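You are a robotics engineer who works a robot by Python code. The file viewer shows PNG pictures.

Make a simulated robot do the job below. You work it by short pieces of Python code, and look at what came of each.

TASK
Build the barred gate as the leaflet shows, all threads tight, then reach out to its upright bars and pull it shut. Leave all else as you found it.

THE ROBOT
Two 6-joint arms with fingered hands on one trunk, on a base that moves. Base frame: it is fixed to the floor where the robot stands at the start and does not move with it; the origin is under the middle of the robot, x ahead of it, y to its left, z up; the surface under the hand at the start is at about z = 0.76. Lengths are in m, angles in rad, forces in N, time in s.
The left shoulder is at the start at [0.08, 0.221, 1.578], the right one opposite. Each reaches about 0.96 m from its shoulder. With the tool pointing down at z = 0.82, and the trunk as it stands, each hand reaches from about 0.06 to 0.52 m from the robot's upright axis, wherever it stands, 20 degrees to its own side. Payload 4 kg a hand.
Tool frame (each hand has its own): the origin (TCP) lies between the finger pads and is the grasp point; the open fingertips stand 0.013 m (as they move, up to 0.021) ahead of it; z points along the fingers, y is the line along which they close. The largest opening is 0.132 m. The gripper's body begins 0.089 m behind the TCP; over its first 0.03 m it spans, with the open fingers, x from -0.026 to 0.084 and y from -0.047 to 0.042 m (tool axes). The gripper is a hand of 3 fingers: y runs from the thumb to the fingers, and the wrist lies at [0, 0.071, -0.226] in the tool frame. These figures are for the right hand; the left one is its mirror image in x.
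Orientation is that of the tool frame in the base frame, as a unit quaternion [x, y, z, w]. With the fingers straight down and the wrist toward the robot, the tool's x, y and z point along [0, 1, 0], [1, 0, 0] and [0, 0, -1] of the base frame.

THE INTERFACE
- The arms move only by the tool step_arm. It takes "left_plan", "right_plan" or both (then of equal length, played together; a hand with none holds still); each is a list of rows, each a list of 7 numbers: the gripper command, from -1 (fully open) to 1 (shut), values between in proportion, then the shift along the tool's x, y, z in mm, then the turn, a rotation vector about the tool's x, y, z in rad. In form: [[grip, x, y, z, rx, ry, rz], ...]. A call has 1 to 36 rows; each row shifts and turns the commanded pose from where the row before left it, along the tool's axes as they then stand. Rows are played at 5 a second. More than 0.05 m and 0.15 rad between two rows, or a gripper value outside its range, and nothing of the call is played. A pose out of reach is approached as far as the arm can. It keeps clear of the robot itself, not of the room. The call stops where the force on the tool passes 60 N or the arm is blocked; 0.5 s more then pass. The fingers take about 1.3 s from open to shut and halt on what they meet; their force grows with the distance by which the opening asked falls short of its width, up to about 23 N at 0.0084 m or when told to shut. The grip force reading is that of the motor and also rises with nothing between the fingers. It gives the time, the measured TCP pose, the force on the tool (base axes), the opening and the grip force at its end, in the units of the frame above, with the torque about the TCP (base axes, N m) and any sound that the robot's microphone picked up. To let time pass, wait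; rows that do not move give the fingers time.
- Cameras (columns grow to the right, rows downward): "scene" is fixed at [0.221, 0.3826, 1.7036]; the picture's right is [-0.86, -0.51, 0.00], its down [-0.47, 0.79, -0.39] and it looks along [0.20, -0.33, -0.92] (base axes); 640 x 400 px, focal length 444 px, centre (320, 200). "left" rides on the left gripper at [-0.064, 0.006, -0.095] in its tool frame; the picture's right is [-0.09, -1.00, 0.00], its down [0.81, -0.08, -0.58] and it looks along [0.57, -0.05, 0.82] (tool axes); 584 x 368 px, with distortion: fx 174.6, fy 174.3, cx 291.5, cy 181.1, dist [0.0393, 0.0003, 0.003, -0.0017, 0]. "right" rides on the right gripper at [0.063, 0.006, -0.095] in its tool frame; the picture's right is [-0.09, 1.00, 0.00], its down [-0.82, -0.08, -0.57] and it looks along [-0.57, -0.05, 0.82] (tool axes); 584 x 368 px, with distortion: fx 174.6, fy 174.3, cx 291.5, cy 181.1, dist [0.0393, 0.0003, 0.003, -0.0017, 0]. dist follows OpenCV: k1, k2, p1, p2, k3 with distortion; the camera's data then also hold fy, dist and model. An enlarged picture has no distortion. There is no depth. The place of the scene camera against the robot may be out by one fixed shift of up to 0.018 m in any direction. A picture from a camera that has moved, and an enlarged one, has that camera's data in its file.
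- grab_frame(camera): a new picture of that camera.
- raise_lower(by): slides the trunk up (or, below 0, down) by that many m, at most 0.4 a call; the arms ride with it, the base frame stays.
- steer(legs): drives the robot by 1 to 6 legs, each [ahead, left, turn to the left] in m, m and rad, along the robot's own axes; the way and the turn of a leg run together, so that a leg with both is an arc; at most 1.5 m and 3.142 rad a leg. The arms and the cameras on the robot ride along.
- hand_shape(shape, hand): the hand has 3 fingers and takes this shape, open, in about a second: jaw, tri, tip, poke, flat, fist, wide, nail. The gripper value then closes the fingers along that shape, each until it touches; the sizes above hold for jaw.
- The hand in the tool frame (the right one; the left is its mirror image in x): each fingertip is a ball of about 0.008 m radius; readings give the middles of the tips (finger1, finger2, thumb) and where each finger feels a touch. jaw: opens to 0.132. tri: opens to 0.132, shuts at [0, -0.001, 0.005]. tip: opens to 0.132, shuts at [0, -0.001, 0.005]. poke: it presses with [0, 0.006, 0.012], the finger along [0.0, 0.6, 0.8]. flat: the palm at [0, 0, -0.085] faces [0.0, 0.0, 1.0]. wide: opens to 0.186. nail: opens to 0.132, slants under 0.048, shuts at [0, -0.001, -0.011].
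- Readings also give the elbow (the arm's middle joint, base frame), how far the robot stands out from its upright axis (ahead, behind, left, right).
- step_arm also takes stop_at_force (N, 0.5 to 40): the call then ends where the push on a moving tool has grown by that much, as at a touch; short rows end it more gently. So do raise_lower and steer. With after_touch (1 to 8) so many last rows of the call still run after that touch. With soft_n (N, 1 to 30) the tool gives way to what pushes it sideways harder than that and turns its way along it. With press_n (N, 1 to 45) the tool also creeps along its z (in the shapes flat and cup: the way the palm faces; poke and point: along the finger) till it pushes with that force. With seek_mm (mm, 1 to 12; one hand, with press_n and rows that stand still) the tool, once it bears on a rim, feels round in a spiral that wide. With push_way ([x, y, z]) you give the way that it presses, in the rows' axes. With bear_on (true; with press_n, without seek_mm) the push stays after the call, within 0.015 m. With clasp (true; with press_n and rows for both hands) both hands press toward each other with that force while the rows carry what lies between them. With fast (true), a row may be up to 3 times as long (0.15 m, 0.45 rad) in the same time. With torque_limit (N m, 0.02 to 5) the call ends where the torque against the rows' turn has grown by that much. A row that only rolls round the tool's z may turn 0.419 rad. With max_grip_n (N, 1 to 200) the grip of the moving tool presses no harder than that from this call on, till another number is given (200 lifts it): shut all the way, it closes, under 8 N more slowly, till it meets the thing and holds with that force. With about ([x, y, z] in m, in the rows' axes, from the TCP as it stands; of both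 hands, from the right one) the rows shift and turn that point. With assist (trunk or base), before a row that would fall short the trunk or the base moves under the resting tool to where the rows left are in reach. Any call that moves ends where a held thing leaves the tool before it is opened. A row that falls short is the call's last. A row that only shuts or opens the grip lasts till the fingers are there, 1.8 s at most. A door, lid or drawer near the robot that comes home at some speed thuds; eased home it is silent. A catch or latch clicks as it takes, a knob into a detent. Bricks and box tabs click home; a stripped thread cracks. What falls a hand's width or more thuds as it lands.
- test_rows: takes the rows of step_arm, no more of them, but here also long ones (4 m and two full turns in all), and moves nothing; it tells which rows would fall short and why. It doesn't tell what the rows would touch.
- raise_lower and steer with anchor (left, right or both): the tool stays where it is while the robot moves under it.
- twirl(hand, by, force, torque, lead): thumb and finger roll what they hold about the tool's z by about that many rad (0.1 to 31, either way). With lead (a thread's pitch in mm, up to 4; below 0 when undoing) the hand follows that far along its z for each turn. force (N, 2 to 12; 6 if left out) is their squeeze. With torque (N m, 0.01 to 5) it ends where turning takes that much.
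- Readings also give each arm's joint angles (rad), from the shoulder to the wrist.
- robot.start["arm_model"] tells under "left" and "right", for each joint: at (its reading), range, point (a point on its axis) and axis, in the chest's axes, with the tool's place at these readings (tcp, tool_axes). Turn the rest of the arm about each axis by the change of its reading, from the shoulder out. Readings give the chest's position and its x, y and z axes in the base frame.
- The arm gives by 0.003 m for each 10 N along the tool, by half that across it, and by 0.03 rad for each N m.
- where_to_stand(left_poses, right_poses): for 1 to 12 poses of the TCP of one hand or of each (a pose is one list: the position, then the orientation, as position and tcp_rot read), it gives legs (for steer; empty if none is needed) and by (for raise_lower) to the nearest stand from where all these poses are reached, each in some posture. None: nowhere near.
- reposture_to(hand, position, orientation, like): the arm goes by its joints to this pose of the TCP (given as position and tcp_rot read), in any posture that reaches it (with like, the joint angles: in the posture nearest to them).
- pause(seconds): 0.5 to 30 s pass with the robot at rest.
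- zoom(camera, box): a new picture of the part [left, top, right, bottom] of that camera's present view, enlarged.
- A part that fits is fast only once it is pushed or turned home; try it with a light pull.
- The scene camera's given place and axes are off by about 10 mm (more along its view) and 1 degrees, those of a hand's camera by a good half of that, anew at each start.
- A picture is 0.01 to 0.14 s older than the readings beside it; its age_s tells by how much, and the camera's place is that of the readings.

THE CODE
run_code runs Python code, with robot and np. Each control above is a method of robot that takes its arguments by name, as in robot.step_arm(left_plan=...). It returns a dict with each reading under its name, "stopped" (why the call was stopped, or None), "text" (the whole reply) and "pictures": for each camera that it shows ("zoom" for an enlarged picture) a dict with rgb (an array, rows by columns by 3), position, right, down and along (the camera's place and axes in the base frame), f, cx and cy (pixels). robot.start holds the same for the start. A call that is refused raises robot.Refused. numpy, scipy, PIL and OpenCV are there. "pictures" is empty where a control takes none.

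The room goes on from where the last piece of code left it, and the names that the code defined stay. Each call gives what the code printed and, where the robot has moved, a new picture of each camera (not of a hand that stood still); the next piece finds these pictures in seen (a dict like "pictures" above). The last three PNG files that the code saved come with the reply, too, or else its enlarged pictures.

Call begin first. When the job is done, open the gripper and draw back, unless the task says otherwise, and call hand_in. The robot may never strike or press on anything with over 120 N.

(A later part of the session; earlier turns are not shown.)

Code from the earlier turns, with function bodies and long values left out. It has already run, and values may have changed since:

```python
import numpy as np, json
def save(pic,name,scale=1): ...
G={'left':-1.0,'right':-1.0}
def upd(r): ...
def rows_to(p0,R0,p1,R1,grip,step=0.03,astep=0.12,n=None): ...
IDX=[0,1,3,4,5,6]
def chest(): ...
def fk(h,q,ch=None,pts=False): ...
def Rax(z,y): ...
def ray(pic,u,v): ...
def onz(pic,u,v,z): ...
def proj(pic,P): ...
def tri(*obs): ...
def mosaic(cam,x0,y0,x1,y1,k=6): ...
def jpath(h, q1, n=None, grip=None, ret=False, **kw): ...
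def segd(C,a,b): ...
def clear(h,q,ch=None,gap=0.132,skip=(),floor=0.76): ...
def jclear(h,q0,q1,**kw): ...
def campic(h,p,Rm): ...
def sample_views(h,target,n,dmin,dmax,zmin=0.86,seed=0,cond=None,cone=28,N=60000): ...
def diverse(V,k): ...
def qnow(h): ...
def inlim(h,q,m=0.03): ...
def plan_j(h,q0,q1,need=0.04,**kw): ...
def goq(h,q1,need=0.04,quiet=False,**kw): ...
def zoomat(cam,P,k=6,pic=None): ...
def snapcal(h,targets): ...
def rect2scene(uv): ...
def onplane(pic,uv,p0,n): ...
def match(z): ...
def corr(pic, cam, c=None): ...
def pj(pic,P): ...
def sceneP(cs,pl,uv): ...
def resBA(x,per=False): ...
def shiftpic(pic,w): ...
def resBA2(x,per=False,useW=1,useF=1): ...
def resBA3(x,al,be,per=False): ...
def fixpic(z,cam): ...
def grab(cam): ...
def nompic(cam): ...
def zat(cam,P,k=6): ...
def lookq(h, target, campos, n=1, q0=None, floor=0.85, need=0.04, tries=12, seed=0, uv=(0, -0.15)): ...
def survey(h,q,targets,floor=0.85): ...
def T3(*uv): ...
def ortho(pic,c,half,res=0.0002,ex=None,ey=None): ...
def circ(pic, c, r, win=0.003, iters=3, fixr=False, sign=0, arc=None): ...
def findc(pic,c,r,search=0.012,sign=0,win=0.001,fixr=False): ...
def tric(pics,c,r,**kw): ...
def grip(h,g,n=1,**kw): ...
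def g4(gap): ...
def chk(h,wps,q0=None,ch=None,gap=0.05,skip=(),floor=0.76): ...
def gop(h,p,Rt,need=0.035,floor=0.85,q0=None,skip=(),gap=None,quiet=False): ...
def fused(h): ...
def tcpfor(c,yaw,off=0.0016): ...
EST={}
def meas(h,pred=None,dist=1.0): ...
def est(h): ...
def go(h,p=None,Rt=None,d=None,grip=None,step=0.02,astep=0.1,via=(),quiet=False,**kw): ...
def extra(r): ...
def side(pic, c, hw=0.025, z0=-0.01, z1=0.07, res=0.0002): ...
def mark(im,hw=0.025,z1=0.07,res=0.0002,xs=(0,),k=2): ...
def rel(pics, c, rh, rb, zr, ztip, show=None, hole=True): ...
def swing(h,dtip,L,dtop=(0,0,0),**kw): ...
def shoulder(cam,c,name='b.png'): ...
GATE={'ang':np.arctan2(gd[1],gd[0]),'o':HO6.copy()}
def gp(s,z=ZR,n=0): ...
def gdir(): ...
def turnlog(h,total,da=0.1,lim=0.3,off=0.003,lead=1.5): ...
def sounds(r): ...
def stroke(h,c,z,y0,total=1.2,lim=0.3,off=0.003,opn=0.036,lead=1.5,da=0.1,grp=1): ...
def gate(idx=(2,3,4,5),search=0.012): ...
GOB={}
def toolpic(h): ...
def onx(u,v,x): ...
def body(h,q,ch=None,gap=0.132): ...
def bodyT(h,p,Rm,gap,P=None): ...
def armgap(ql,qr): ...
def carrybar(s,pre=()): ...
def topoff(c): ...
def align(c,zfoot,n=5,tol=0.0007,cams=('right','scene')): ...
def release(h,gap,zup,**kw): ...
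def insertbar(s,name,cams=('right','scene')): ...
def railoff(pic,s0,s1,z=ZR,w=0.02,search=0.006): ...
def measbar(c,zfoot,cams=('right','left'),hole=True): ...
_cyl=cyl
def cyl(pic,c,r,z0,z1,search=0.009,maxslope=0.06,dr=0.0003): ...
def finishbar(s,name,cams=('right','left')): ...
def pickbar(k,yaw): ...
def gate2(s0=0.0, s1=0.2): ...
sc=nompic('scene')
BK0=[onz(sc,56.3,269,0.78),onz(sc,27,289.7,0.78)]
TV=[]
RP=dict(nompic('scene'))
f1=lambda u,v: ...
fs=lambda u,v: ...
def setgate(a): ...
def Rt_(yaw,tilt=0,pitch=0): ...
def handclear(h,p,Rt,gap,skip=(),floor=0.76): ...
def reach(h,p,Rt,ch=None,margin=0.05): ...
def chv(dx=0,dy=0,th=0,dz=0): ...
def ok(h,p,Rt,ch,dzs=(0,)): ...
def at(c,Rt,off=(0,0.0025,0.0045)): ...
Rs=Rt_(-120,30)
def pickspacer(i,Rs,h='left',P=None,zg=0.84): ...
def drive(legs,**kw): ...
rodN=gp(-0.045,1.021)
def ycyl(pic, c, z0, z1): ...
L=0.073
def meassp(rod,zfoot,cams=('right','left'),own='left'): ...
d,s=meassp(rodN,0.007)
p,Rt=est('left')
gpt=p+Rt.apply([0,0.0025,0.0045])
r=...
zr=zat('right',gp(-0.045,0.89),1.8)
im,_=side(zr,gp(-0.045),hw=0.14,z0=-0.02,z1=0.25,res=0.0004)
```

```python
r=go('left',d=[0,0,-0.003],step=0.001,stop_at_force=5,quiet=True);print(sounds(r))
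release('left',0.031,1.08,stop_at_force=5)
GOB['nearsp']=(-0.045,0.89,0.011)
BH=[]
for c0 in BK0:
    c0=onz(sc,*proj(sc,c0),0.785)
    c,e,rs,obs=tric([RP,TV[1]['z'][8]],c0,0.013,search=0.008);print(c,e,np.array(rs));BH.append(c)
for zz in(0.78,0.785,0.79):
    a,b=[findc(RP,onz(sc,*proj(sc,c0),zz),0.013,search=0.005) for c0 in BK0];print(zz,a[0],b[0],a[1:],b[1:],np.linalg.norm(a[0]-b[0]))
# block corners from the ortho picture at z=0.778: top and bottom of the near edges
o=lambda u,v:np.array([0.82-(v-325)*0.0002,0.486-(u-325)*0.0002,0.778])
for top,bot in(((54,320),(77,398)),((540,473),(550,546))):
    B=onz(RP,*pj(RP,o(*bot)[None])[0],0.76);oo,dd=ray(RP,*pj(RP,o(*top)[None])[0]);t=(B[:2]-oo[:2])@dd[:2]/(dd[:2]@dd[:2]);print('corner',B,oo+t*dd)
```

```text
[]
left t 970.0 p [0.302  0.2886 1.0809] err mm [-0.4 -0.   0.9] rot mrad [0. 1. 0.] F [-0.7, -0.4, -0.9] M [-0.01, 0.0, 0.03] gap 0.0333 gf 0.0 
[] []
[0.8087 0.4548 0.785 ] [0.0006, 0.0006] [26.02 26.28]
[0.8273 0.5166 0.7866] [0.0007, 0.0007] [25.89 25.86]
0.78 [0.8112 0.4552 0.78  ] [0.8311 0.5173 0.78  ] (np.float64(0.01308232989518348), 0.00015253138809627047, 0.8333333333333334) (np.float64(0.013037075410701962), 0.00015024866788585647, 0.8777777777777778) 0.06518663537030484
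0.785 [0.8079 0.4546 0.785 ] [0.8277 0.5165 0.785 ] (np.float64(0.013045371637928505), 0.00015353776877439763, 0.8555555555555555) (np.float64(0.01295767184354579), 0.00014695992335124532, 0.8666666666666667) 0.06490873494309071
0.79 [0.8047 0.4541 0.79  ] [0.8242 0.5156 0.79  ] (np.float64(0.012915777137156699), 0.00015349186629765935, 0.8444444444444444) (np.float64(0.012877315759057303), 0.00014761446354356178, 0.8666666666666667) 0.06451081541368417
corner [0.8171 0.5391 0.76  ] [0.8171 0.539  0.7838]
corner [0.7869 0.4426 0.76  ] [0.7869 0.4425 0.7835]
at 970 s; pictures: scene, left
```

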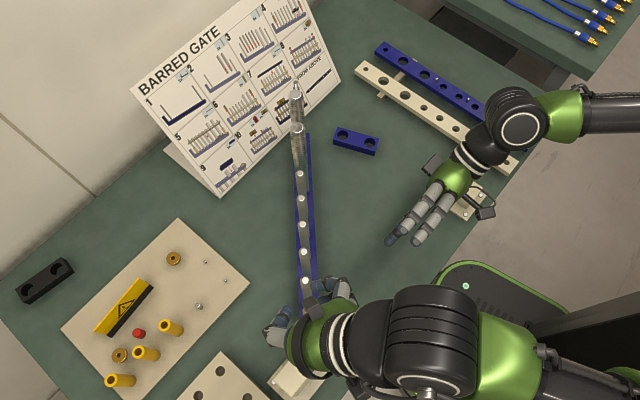

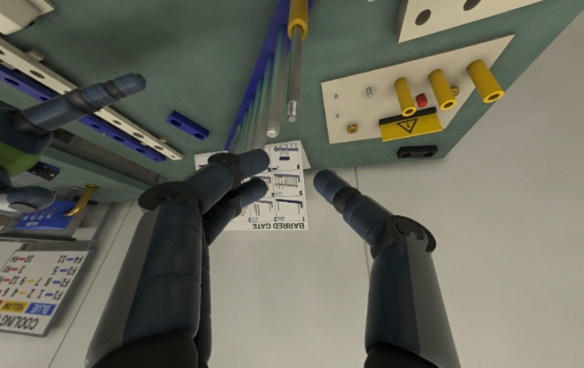

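```python
BKc=np.array([0.8185,0.4857,0.774]);bky=72.3-180
OFFB=(0,0,0.0045)
for tilt in(25,35):
  for dx,dy in((0.0,0.0),(0.02,0.12),(0.04,0.2)):
    for dz in(-0.15,-0.22,-0.3):
        ch=chv(dx,dy,0,dz);Rk=Rt_(bky,tilt)
        q,e=reach('left',at(BKc+[0,0,0.002],Rk,OFFB),Rk,ch);print(tilt,dx,dy,dz,q[IDX].round(2),round(e,3),clear('left',q,ch,gap=0.12,floor=0.7))
print(robot.where_to_stand(left_poses=[[*at(BKc,Rk,OFFB),*Rk.as_quat()]])['text'])
```

```text
25 0.0 0.0 -0.15 [ 0.35  0.86  0.21 -0.92 -0.4  -1.32] 0.076 (0.041, 'sign2')
25 0.0 0.0 -0.22 [ 0.35  0.94  0.21 -0.75 -0.47 -1.5 ] 0.041 (0.0303, 'sign2')
25 0.0 0.0 -0.3 [ 0.35  1.05  0.21 -0.6  -0.59 -1.68] 0.007 (0.0422, 'sign2')
25 0.02 0.12 -0.15 [ 0.18  0.83  0.21 -0.97 -0.52 -1.15] 0.036 (0.0349, 'sign2')
25 0.02 0.12 -0.22 [ 0.18  0.89  0.28 -0.79 -0.63 -1.37] 0.0 (0.0469, 'sign2')
25 0.02 0.12 -0.3 [ 0.18  0.71  0.87 -0.54 -0.95 -1.72] 0.0 (0.0305, 'post')
25 0.04 0.2 -0.15 [ 0.05  0.82  0.21 -1.   -0.61 -1.04] 0.014 (0.0409, 'sign2')
25 0.04 0.2 -0.22 [ 0.05  0.65  0.74 -0.69 -0.87 -1.45] 0.0 (0.0469, 'sign2')
25 0.04 0.2 -0.3 [ 0.05  0.6   1.06 -0.58 -1.09 -1.65] 0.0 (0.0173, 'post')
35 0.0 0.0 -0.15 [ 0.38  0.83  0.21 -1.07 -0.27 -1.07] 0.068 (0.0219, 'sign2')
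35 0.0 0.0 -0.22 [ 0.38  0.91  0.21 -0.8  -0.32 -1.36] 0.029 (0.0138, 'sign2')
35 0.0 0.0 -0.3 [ 0.38  0.87  0.52 -0.42 -0.55 -1.77] 0.0 (0.0066, 'nearrod')
35 0.02 0.12 -0.15 [ 0.2   0.79  0.21 -1.17 -0.38 -0.87] 0.026 (0.0184, 'sign2')
35 0.02 0.12 -0.22 [ 0.21  0.68  0.62 -0.68 -0.58 -1.42] 0.0 (0.0302, 'sign2')
35 0.02 0.12 -0.3 [ 0.21  0.6   1.01 -0.48 -0.83 -1.67] 0.0 (-0.0123, 'post')
35 0.04 0.2 -0.15 [ 0.07  0.77  0.21 -1.21 -0.48 -0.75] 0.002 (0.0291, 'sign2')
35 0.04 0.2 -0.22 [ 0.07  0.53  0.89 -0.69 -0.75 -1.37] 0.0 (0.0302, 'sign2')
35 0.04 0.2 -0.3 [ 0.07  0.49  1.19 -0.56 -0.96 -1.57] 0.0 (-0.0152, 'post')
legs: [[0.225, 0.15, 0.0]]
by: -0.4
at 970 s; pictures: scene
```

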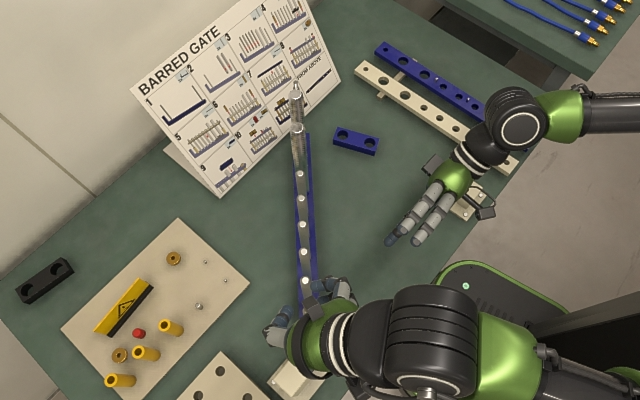

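```python
qpark=np.array([0.9,-0.15,0,2.35,0,-1.1,-1.5])
for ch in(chv(-0.15),chv(0.03,0.19),chv(0.03,0.19,0,-0.21),chv(0,0)):
    print(fk('right',qpark,ch)[0],clear('right',qpark,ch,gap=0.05))
grip('right',g4(0.05))
goq('right',qpark,floor=0.85)
Rk=Rt_(bky,25)
gop('left',np.array([0.42,0.30,1.17]),Rk,need=0.03)
ql=qnow('left')
for ch in(chv(-0.15),chv(-0.05,0.1),chv(0.03,0.19),chv(0.03,0.19,0,-0.21)):
    print(fk('left',ql,ch)[0],clear('left',ql,ch,gap=0.05))
```

```text
[ 0.2967 -0.5404  1.2789] (0.3611, 'table')
[ 0.4767 -0.3504  1.2789] (0.2367, 'wall')
[ 0.4767 -0.3504  1.0689] (0.1511, 'table')
[ 0.4467 -0.5404  1.2789] (0.227, 'wall')
right t 977.0 p [ 0.2952 -0.5427  1.2772] q [0.211 0.78  0.061 0.586] F [-0.3, -0.1, -0.4] M [0.01, 0.02, 0.0] gap 0.0503 gf 0.0  
left t 978.4 p [0.4209 0.3005 1.17  ] q [ 0.964 -0.152  0.214  0.034] F [-0.4, -1.0, -0.5] M [0.01, -0.01, 0.0] gap 0.0333 gf 0.0  
[0.4168 0.2992 1.1723] (0.1597, 'nearrod')
[0.5168 0.3992 1.1723] (0.184, 'nearrod')
[0.5968 0.4892 1.1723] (0.1763, 'nearrod')
[0.5968 0.4892 0.9623] (0.0261, 'post')
at 978 s; pictures: scene, right, left
```

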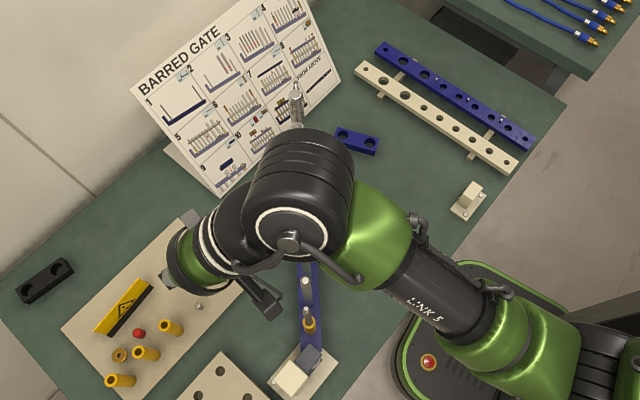

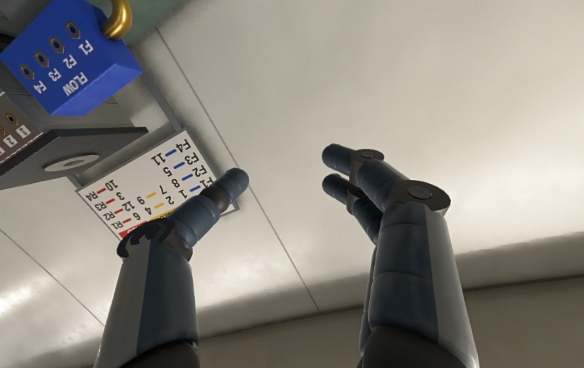

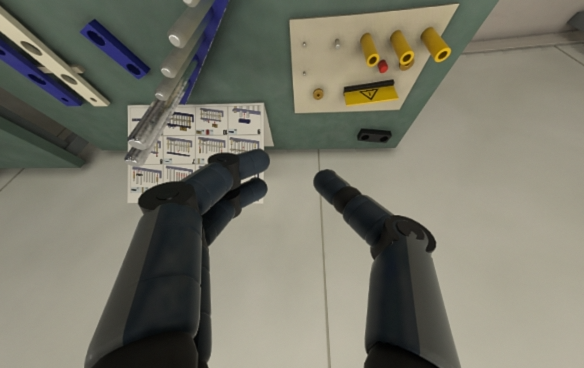

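```python
r=drive([[0,0.19,0],[0.17,0,0]])
print(r['stands out'])
ch=chest();ch2=(ch[0]+[0,0,-0.21],ch[1])
pa=at(BKc+[-0.03,0,0.11],Rk,OFFB)
q1,e=reach('left',pa,Rk,ch2);print(q1,e,clear('left',q1,ch2,gap=0.12),clear('right',qnow('right'),ch2,gap=0.05))
q2,e=reach('left',at(BKc,Rk,OFFB),Rk,ch2);print(q2,e,clear('left',q2,ch2,gap=0.12,floor=0.7))
```

```text
base [0.0174, 0.1895, -0.006]  []
[0.592, 0.29, 0.372, 0.604]
[ 0.0673  0.569   0.      1.1679 -0.5526 -1.1447 -1.7094] 3.125736011449509e-14 (0.0663, 'nearrod') (0.1507, 'table')
[ 0.0638  0.8467  0.      0.3297 -0.8317 -0.7067 -1.2605] 4.142595347673779e-09 (0.046, 'sign2')
at 982 s; pictures: scene, right, left
```

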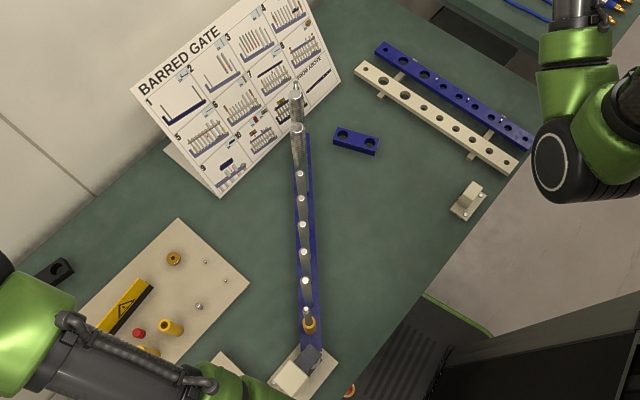

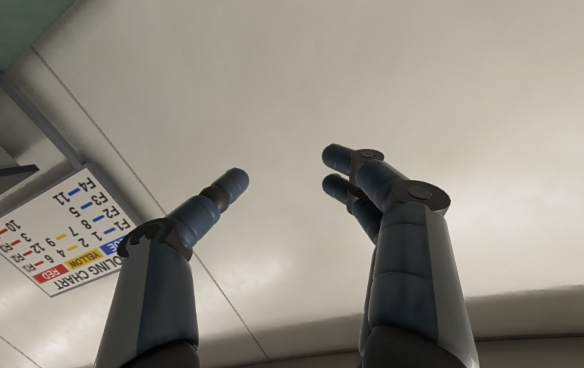

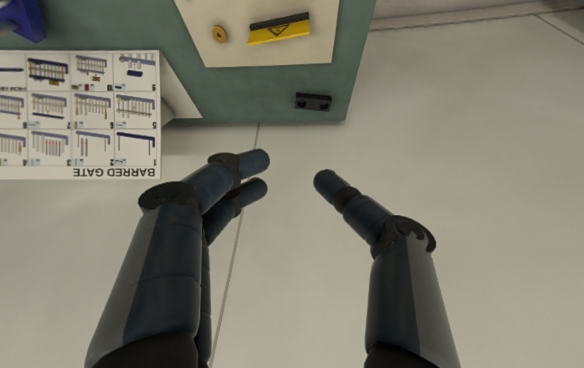

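```python
ch2=(ch[0]+[0,0,-0.23],ch[1]);q1,e=reach('left',pa,Rk,ch2);print(clear('left',q1,ch2,gap=0.12))
r=upd(robot.hand_shape(shape='jaw',hand='left'));G['left']=-1
goq('left',q1,floor=0.85)
def trunk(by,**kw):
    r=upd(robot.raise_lower(by=by,**kw));EST.clear();print('trunk',r['trunk travel left (down, up)'],r['chest position'],r.get('stopped') or '',sounds(r));return r
trunk(-0.23,stop_at_force=5)
go('left',at(BKc+[-0.01,0,0.06],Rk,OFFB),Rk)
z=zat('left',BKc,2.2);save(ortho(z,np.array([0.8185,0.4857,0.784]),0.065),'a.png')
for c0 in([0.8086,0.4547,0.784],[0.8284,0.5167,0.784]):print(findc(z,np.array(c0),0.013,search=0.005,fixr=True)[0]-c0)
```

```text
(0.0507, 'post')
left t 985.5 p [0.7889 0.4866 1.1194] q [ 0.965 -0.151  0.211  0.035] F [0.6, 0.3, 0.4] M [0.03, 0.02, 0.02] gap 0.1321 gf 0.0  
trunk [-0.6, 0.24] [0.0247, 0.1898, 1.3483]  []
left t 1001.5 p [0.8069 0.4865 0.8379] err mm [ 0.2  0.2 -0.2] rot mrad [ 2. -2. -2.] F [0.5, 0.0, 0.0] M [0.04, 0.03, 0.01] gap 0.1321 gf 0.0 
[-0.0001  0.      0.    ]
[-0.0002  0.0002  0.    ]
at 1001 s; pictures: scene, right, left, a.png
```

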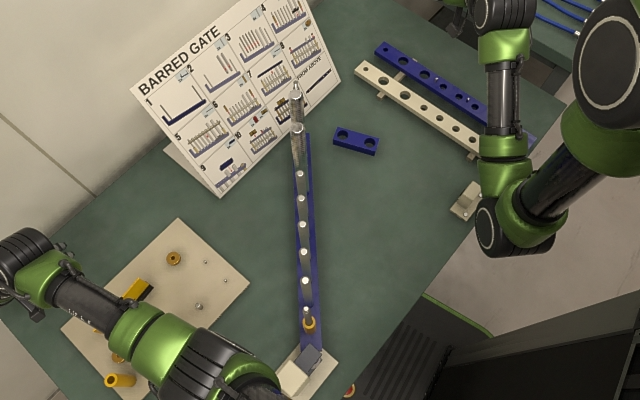

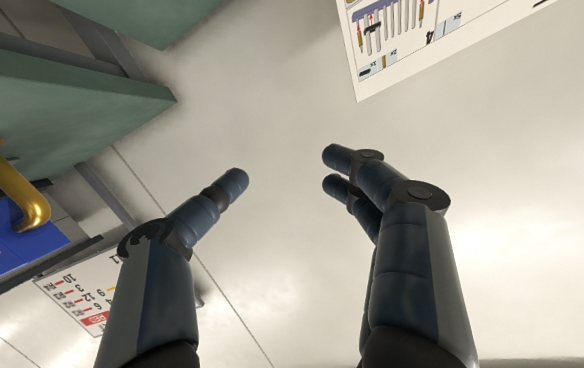

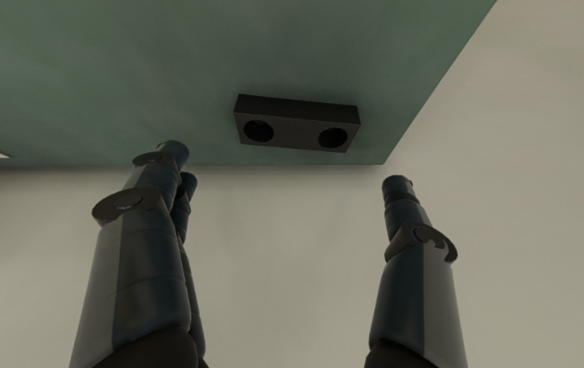

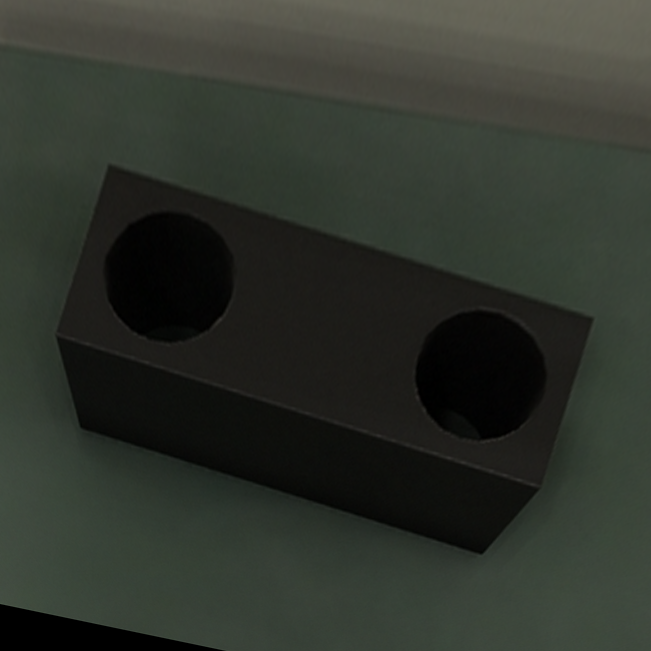

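```python
go('left',at([*BKc[:2],0.805],Rk,OFFB),Rk,grip=g4(0.122))
r=go('left',at([*BKc[:2],0.7752],Rk,OFFB),Rk,step=0.005,stop_at_force=3)
r=grip('left',1,4);print(r['left_mean force'],r['left_finger_gap'],r['left_grasp_force'],r.get('left_touch'))
r=go('left',d=[0,0,0.03],step=0.006,stop_at_force=8);extra(r)
r=go('left',d=[-0.03,0,0.09],step=0.015)
```

```text
left t 1002.5 p [0.8169 0.4863 0.8092] err mm [ 0.2 -0.   0.1] rot mrad [ 1. -1. -2.] F [0.3, 0.6, 0.1] M [-0.01, 0.0, 0.0] gap 0.1231 gf 0.1 
left t 1004.4 p [0.8168 0.4863 0.7794] err mm [0.1 0.1 0.1] rot mrad [ 2. -1.  2.] F [0.9, -0.1, -0.2] M [-0.04, -0.01, 0.0] gap 0.1216 gf 0.0 
[-0.03, -0.18, 0.8] 0.0959 23.0 [[-0.0111, 0.0528, 0.0055], [0.0123, 0.0517, 0.0052], [0.0002, -0.0502, 0.0037]]
left t 1008.8 p [0.8169 0.4863 0.8094] err mm [ 0.1 -0.   0. ] rot mrad [ 1. -0.  2.] F [0.1, -0.5, -1.2] M [0.0, 0.0, 0.02] gap 0.0959 gf 22.6 
   | left_touch: [[-0.0123, 0.0526, 0.005], [0.0119, 0.0522, 0.0048], [-0.0007, -0.0496, 0.0037]]
left t 1010.8 p [0.7862 0.4863 0.8997] err mm [-0.7  0.   0.3] rot mrad [ 0. -1.  2.] F [0.3, 0.1, -0.9] M [0.02, 0.0, 0.01] gap 0.0959 gf 23.1
at 1011 s; pictures: scene, left
```

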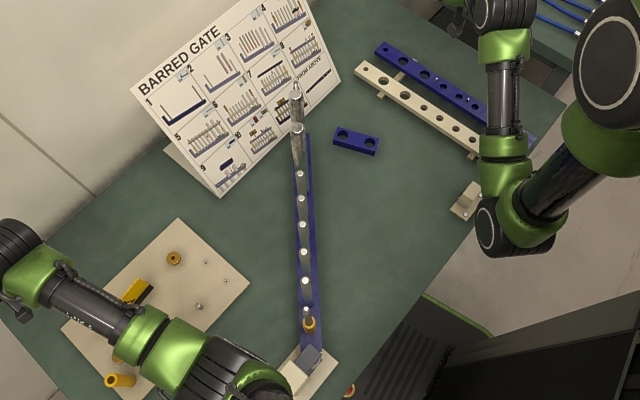

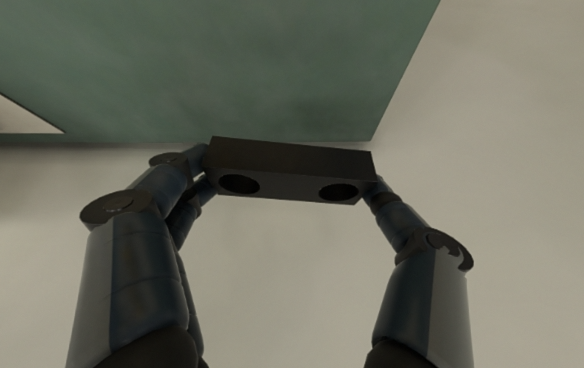

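```python
trunk(0.23)
go('left',np.array([0.55,0.44,1.15]),Rk,step=0.025)
q=qnow('right');q[0]=0.45;print(clear('right',q,gap=0.05),clear('right',q,chv(),gap=0.05),fk('right',q,chv())[0]);goq('right',q)
r=drive([[-0.04,0,0.006],[0,-0.19,0]])
Rp=Rt_(-95,25);PB=np.array([0.32,0.02,0.7752])
p,Rt=est('left')
wps=[(np.array([0.42,0.12,1.12]),Rp),(at([*PB[:2],1.1],Rp,OFFB),Rp),(at([*PB[:2],0.9],Rp,OFFB),Rp),(at(PB,Rp,OFFB),Rp)]
def test(h,wps):
    p,Rt=est(h);rows=[]
    for b,Rb in wps: rows+=rows_to(p,Rt,b,Rb,G[h],n=3);p,Rt=np.array(b),Rb
    print(robot.test_rows(**{h+'_plan':rows})['text'].split('\n')[0])
chk('left',wps,gap=0.12,floor=0.7);test('left',wps)
Rq=Rt_(85,-30);chk('right',[(at([*PB[:2],z],Rq,OFFB),Rq) for z in(0.776,0.9,1.09)],gap=0.12,floor=0.7)
```

```text
trunk [-0.83, 0.01] [0.0242, 0.1902, 1.5758]  []
left t 1016.7 p [0.5509 0.4411 1.1519] err mm [0.9 1.1 1.9] rot mrad [-7. -1. -1.] F [0.0, 0.0, -1.6] M [0.01, -0.01, -0.02] gap 0.0959 gf 23.0 
(0.1816, 'wall') (0.1621, 'wall') [ 0.5483 -0.3446  1.2789]
right t 1019.1 p [ 0.567  -0.1548  1.2773] q [0.028 0.807 0.196 0.557] F [0.9, -0.7, -0.3] M [-0.04, -0.01, 0.03] gap 0.0503 gf 0.1  
base [-0.0152, -0.0016, -0.0]  []
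[0.42 0.12 1.12] [-0.56 -0.14  2.19 -0.86 -1.9  -1.3 ] err 0.0 elbow [0.05 0.23 1.2 ] (0.0552, 'H1')
[0.318 0.02  1.104] [-0.96 -0.25  2.18 -0.85 -2.01 -0.94] err 0.0407 elbow [0.03 0.26 1.2 ] (0.0907, 'B3')
[0.318 0.02  0.904] [-1.03 -0.17  1.58 -0.71 -1.78 -0.49] err 0.0 elbow [0.05 0.24 1.2 ] (0.0797, 'B3')
[0.318 0.02  0.779] [-1.03  0.    0.99 -0.7  -1.47 -0.22] err 0.0 elbow [0.08 0.19 1.2 ] (0.0614, 'table')
left hand would fall short: row 5, 6, 7 (row 5: joint 5 at its end (1 is at the shoulder); short by 0.037 m and 0.0 rad; another posture of the arm reaches the last pose; with assist the robot looks for a place from which the rows are in reach)
[0.318 0.02  0.78 ] [-1.13  0.2   0.7  -0.62 -1.53  0.08] err 0.0 elbow [ 0.11 -0.12  1.22] (0.054, 'rail')
[0.318 0.02  0.904] [-1.13 -0.03  1.41 -0.66 -1.92 -0.21] err 0.0 elbow [ 0.07 -0.2   1.2 ] (0.0716, 'B3')
[0.318 0.02  1.094] [-1.03 -0.18  2.02 -0.83 -2.01 -0.64] err 0.0727 elbow [ 0.05 -0.25  1.2 ] (0.0905, 'H1')
at 1022 s; pictures: scene, right, left
```

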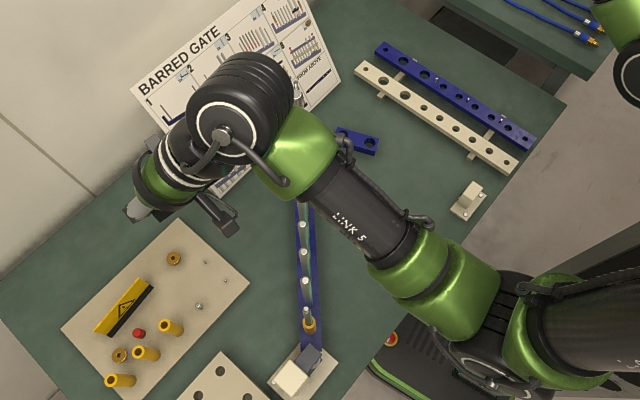

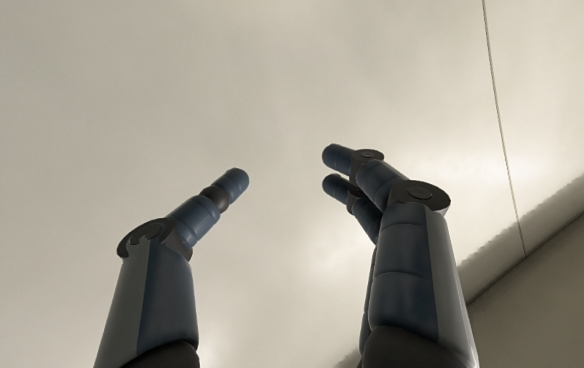

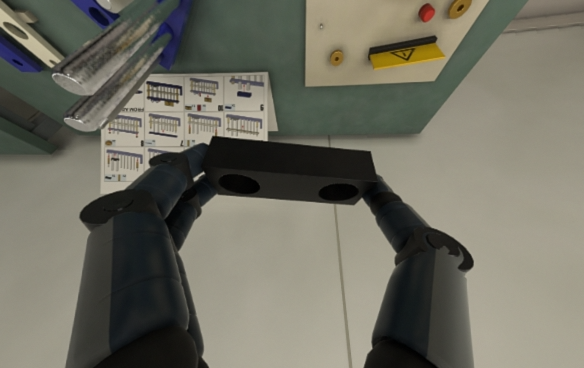

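```python
Rp=Rt_(-90,25);PB=np.array([0.31,0.0,0.7752]);Rh=Rt_(-130,25)
wps=[(np.array([0.40,0.15,1.11]),Rh),(at([*PB[:2],1.05],Rh,OFFB),Rh),(at([*PB[:2],0.93],Rh,OFFB),Rh),(at([*PB[:2],0.85],Rp,OFFB),Rp)]
chk('left',wps+[(at(PB,Rp,OFFB),Rp)],gap=0.12,floor=0.7);test('left',wps+[(at(PB,Rp,OFFB),Rp)])
r=go('left',*wps[-1],via=wps[:-1],step=0.02);assert not r['stopped']
go('left',at([*PB[:2],0.79],Rp,OFFB),Rp,step=0.015)
r=go('left',at([*PB[:2],0.770],Rp,OFFB),Rp,step=0.002,stop_at_force=2.5);print(sounds(r))
```

```text
[0.4  0.15 1.11] [-0.27 -0.36  2.34 -0.48 -1.33 -1.88] err 0.0 elbow [-0.04  0.24  1.21] (0.0973, 'H1')
[0.309 0.001 1.054] [-1.02 -0.35  2.17 -0.79 -1.64 -1.22] err 0.0 elbow [0.01 0.3  1.21] (0.0898, 'B2')
[0.309 0.001 0.934] [-1.02 -0.34  1.81 -0.81 -1.39 -0.97] err 0.0 elbow [0.01 0.29 1.21] (0.0775, 'B2')
[ 0.308 -0.     0.854] [-1.09 -0.06  1.32 -0.64 -1.75 -0.28] err 0.0 elbow [0.07 0.21 1.2 ] (0.0999, 'rail')
[ 0.308 -0.     0.779] [-1.09  0.07  0.91 -0.63 -1.53 -0.12] err 0.0 elbow [0.09 0.16 1.21] (0.0614, 'table')
every row is in reach
left t 1029.6 p [ 0.3069 -0.0013  0.8548] err mm [-1.2 -1.3  0.7] rot mrad [-0. -1. -5.] F [-0.5, -0.1, -1.4] M [0.04, 0.03, -0.02] gap 0.0959 gf 22.7 
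left t 1031.1 p [0.3081 0.0002 0.7942] err mm [0.  0.2 0.1] rot mrad [1. 0. 2.] F [0.5, 0.5, -1.1] M [0.0, 0.06, 0.06] gap 0.0959 gf 23.5 
left t 1033.5 p [ 0.3075 -0.0002  0.7799] err mm [-0.6 -0.2  5.8] rot mrad [0. 2. 3.] F [0.1, 0.5, 0.0] M [0.0, -0.02, 0.01] gap 0.0954 gf 22.6 stopped in row 10 (left hand): the force on the tool changed by as much as was asked; the commanded pose now lies on the row's line, as far along as the tool got
[]
at 1034 s; pictures: scene, left
```

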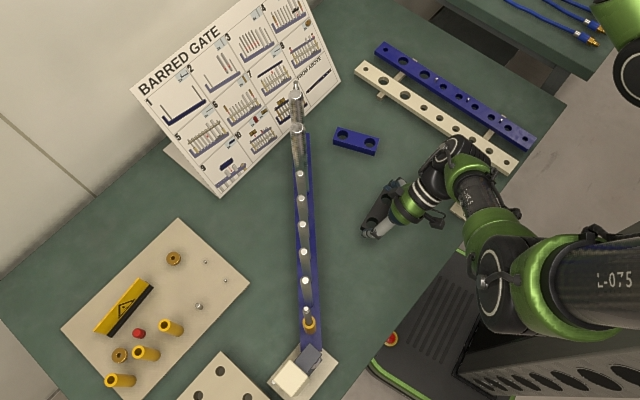

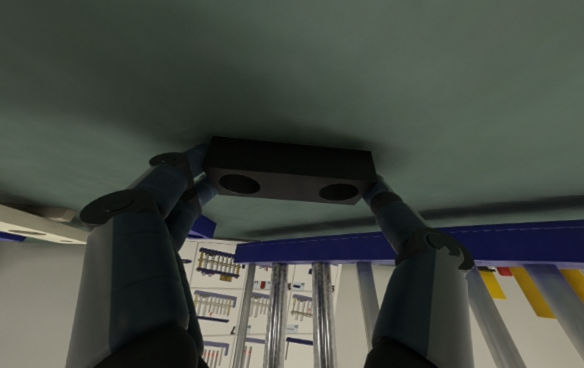

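```python
release('left',0.122,0.85,quiet=True)
go('left',np.array([0.39,0.16,1.11]),Rh,via=[(at([*PB[:2],0.93],Rh,OFFB),Rh),(at([*PB[:2],1.05],Rh,OFFB),Rh)],step=0.03,quiet=True)
gate2(0.1,0.2)
qL=lookq('left',gp(0.2675,1.07),gp(0.13,1.22,0.17),floor=0.86,need=0.04,tries=25,uv=(0,-0.3));print(qL,fk('left',qL)[0])
Rb=Rt_(np.degrees(GATE['ang'])+180,-30)
for z in(1.09,0.83):print(armgap(qL,reach('right',gp(0.2675,z),Rb)[0]))
goq('left',qL,floor=0.86)
zs=zat('scene',PB,6)
a,b=[findc(zs,np.array([PB[0],PB[1]+k*0.0325,0.784]),0.013,search=0.006,fixr=True) for k in(-1,1)];print(a,b)
PB2=(a[0]+b[0])/2;pby=np.degrees(np.arctan2(*(b[0]-a[0])[1::-1]));print(PB2,pby)
```

```text
[] []
gate -54.92 moved mm 0.1 0.0199
[ 0.0782  0.395   0.      1.6772  0.448  -1.7714 -2.6803] [0.5343 0.1351 1.1774]
0.06998325310089158
0.16961519494303368
left t 1043.8 p [0.5349 0.1351 1.1768] q [ 0.723 -0.589  0.039  0.358] F [1.0, -0.2, 0.1] M [0.02, -0.04, -0.01] gap 0.1207 gf 0.1  
(array([ 0.3088, -0.0327,  0.784 ]), 0.013, 0.00018704940283410584, 0.6444444444444445) (array([0.3049, 0.0301, 0.784 ]), 0.013, 0.0002231947835879657, 0.5333333333333333)
[ 0.3069 -0.0013  0.784 ] 93.56720570797596
at 1044 s; pictures: scene, left, 1069_zoom.png, 1071_zoom.png
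```

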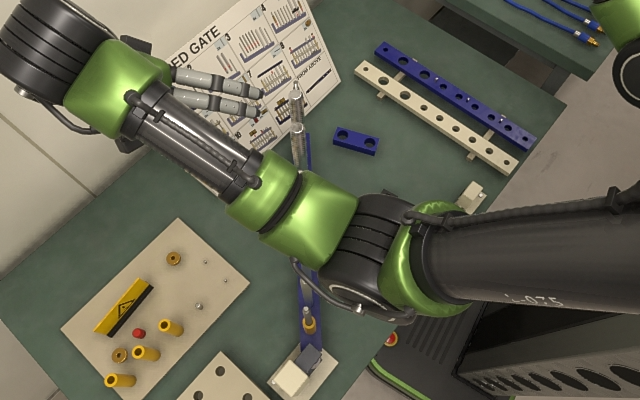

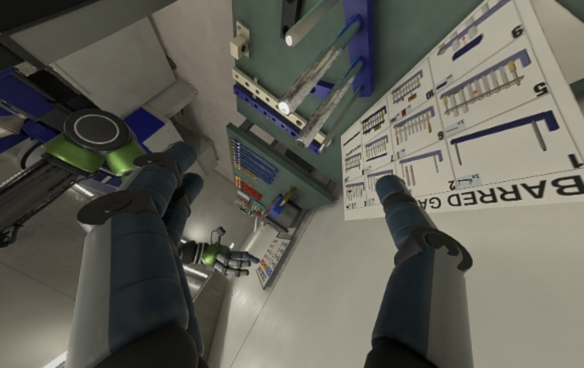

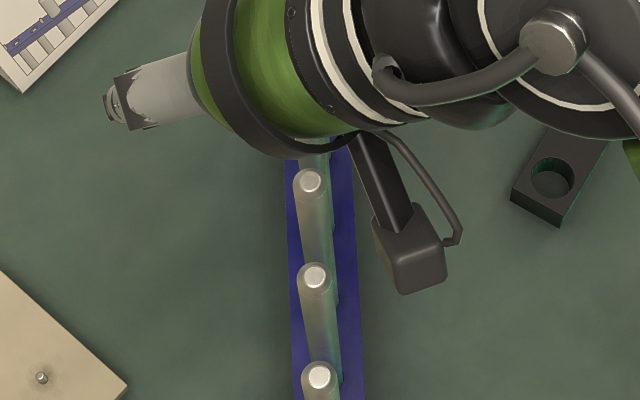

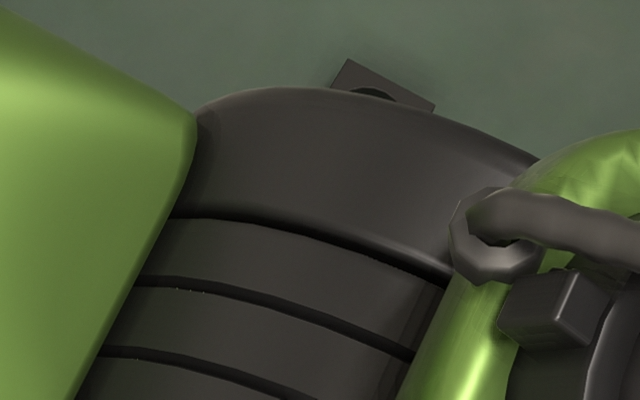

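```python
Rq=Rt_(90,-30);grip('right',g4(0.122))
q1,e=reach('right',at([PB[0],PB[1],0.86],Rq,OFFB),Rq);print(q1,e)
qs=plan_j('right',qnow('right'),q1,0.04,floor=0.82,gap=0.122);q=qnow('right')
for v in qs:
    print(min(armgap(qnow('left'),q+(v-q)*t) for t in np.linspace(0,1,15)));q=v
gop('right',at([PB[0],PB[1],0.86],Rq,OFFB),Rq,floor=0.82)
go('right',at([PB[0],PB[1],0.84],Rq,OFFB),Rq)
def blockpose(z,c,yaw,ztop,search=0.006):
    u=np.array([np.cos(np.radians(yaw)),np.sin(np.radians(yaw)),0])
    a,b=[findc(z,np.array([c[0],c[1],ztop])+k*0.0325*u,0.013,search=search,fixr=True) for k in(-1,1)]
    print('   fit',round(a[3],2),round(b[3],2),'pitch',round(np.linalg.norm(a[0]-b[0]),4))
    return (a[0]+b[0])/2,np.degrees(np.arctan2(*(b[0]-a[0])[1::-1]))
z=zat('right',PB,2.2);PB2,pby=blockpose(z,PB,90,0.784);print(PB2,pby);save(ortho(z,PB2,0.065),'a.png')
```

```text
[-1.1434 -0.0768  0.      1.34   -0.6773 -1.782  -0.1931] 1.958383793883616e-09
0.21143165343802534
0.10032570348516806
right t 1049.3 p [0.3076 0.001  0.8671] q [0.    0.966 0.002 0.258] F [0.8, 0.2, 0.4] M [0.01, -0.01, 0.02] gap 0.122 gf 0.1  
right t 1050.4 p [0.3077 0.0004 0.8436] err mm [-0.1  0.4 -0.3] rot mrad [2. 1. 0.] F [0.3, 0.8, 0.0] M [-0.04, 0.0, 0.05] gap 0.122 gf 0.0 
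   fit 0.9 0.99 pitch 0.0647
[0.3083 0.0003 0.784 ] 89.95545234272247
at 1050 s; pictures: scene, right, a.png
```

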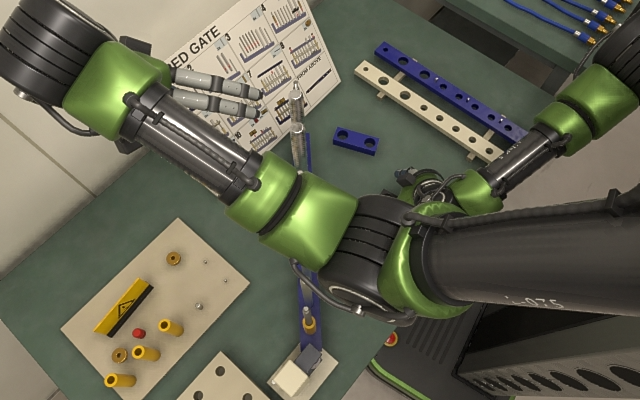

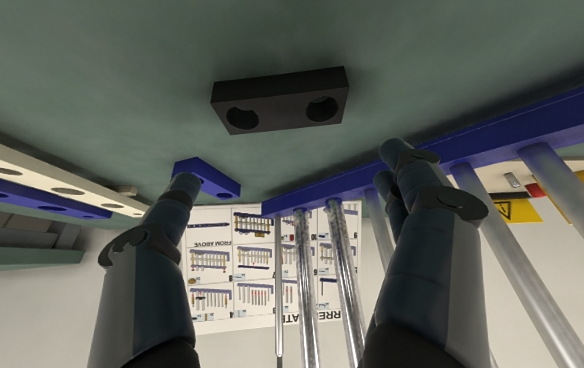

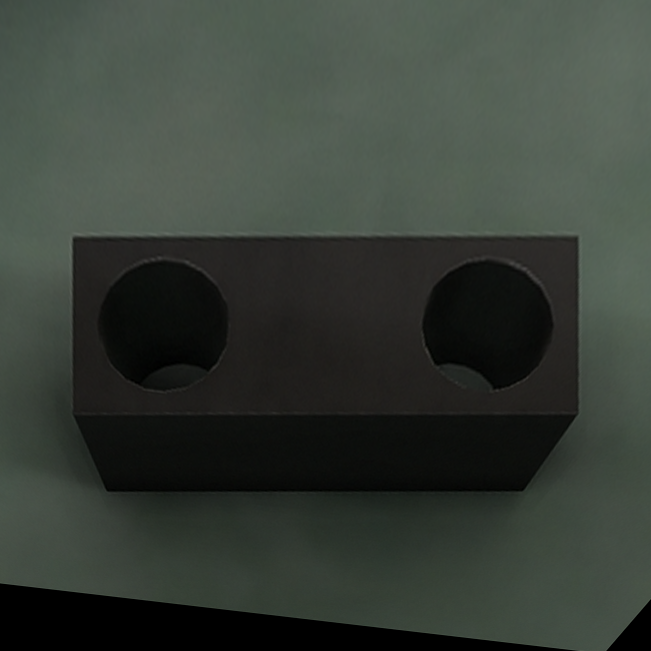

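```python
Rq=Rt_(pby,-30)
go('right',at([*PB2[:2],0.805],Rq,OFFB),Rq,quiet=True)
r=go('right',at([*PB2[:2],0.7753],Rq,OFFB),Rq,step=0.005,stop_at_force=3)
r=grip('right',1,4,max_grip_n=200);print(r['right_mean force'],r['right_finger_gap'],r['right_grasp_force'],r.get('right_touch'))
pg,Rg=meas('right')
r=go('right',d=[0,0,0.05],step=0.008,stop_at_force=8);assert not r['stopped']
cb=gp(0.2675)
wps=[(at([0.34,-0.02,0.92],Rb,OFFB),Rb),(at(gp(0.2675,1.10,-0.11),Rb,OFFB),Rb),(at(gp(0.2675,1.10),Rb,OFFB),Rb)]
chk('right',wps,gap=0.1);test('right',wps)
print([round(armgap(qnow('left'),reach('right',*w)[0]),3) for w in wps])
```

```text
right t 1053.2 p [0.3062 0.0005 0.7792] err mm [0.1 0.2 0.1] rot mrad [ 0. -1.  1.] F [0.7, -1.0, 2.5] M [0.11, 0.0, 0.0] gap 0.122 gf 0.0 
[0.07, 0.85, 3.32] 0.0978 22.8 [[0.0134, 0.0547, 0.008], [-0.0123, 0.051, 0.0058], [0.0, -0.0499, 0.0057]]
right t 1058.0 p [0.3054 0.0001 0.8276] err mm [-0.7 -2.9 -1.2] rot mrad [-11.  -1.   1.] F [-0.5, 0.5, -0.7] M [0.01, -0.02, -0.02] gap 0.097 gf 23.2 
[ 0.338 -0.021  0.924] [-0.94 -0.34  1.76 -0.86 -1.31 -0.86] err 0.0 elbow [ 0.01 -0.3   1.21] (0.1201, 'B2')
[ 0.392 -0.034  1.104] [-0.74 -0.27  2.23 -0.76 -1.55 -1.39] err 0.0 elbow [ 0.02 -0.27  1.2 ] (0.0936, 'H1')
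[0.482 0.029 1.104] [-0.7   0.02  1.94 -0.74 -1.53 -1.42] err 0.0 elbow [ 0.1  -0.19  1.2 ] (0.0265, 'H1')
every row is in reach
[np.float64(0.149), np.float64(0.139), np.float64(0.062)]
at 1058 s; pictures: scene, right
```

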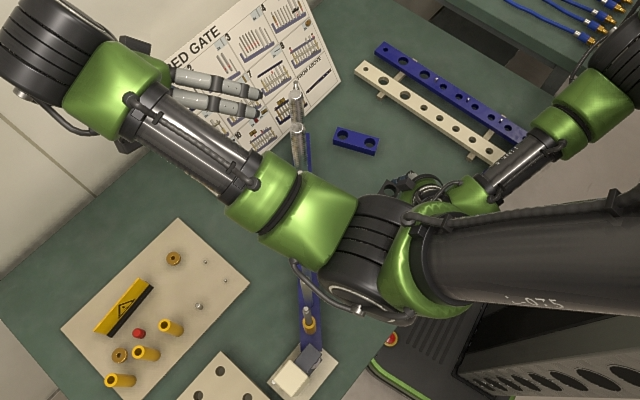

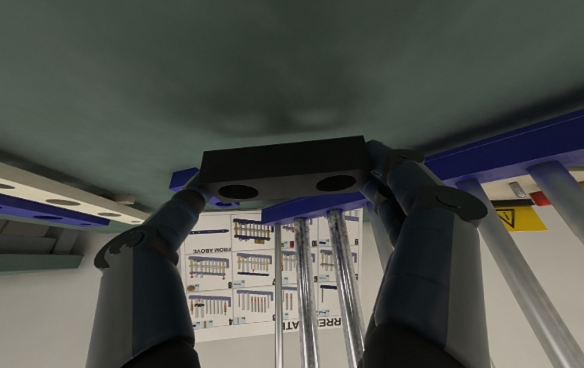

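```python
r=go('right',*wps[-1],via=wps[:-1],step=0.02);assert not r['stopped']
go('right',at(gp(0.2675,1.09),Rb,OFFB),Rb)
zr=zat('right',gp(0.2675,1.08),2.3);zl=zat('left',gp(0.2675,1.08),4);zs=zat('scene',gp(0.2675,1.08),5)
gam=lambda z:(255*(np.asarray(z['rgb'])/255.)**0.6).astype(np.uint8)
save(gam(zr),'a.png',2);save(gam(zl),'b.png',2);save(gam(zs),'c.png',1.5)
```

```text
right t 1063.3 p [0.4836 0.0301 1.1066] err mm [1.5 1.3 2.7] rot mrad [ 4. -2. -3.] F [-0.3, -0.6, -0.5] M [-0.04, -0.02, -0.02] gap 0.0969 gf 23.4 
right t 1064.8 p [0.4814 0.029  1.0938] err mm [-0.7  0.2 -0.1] rot mrad [-0.  2.  3.] F [0.7, 0.9, -0.8] M [-0.03, 0.02, -0.02] gap 0.0969 gf 23.7
at 1065 s; pictures: scene, right, a.png, b.png, c.png
```

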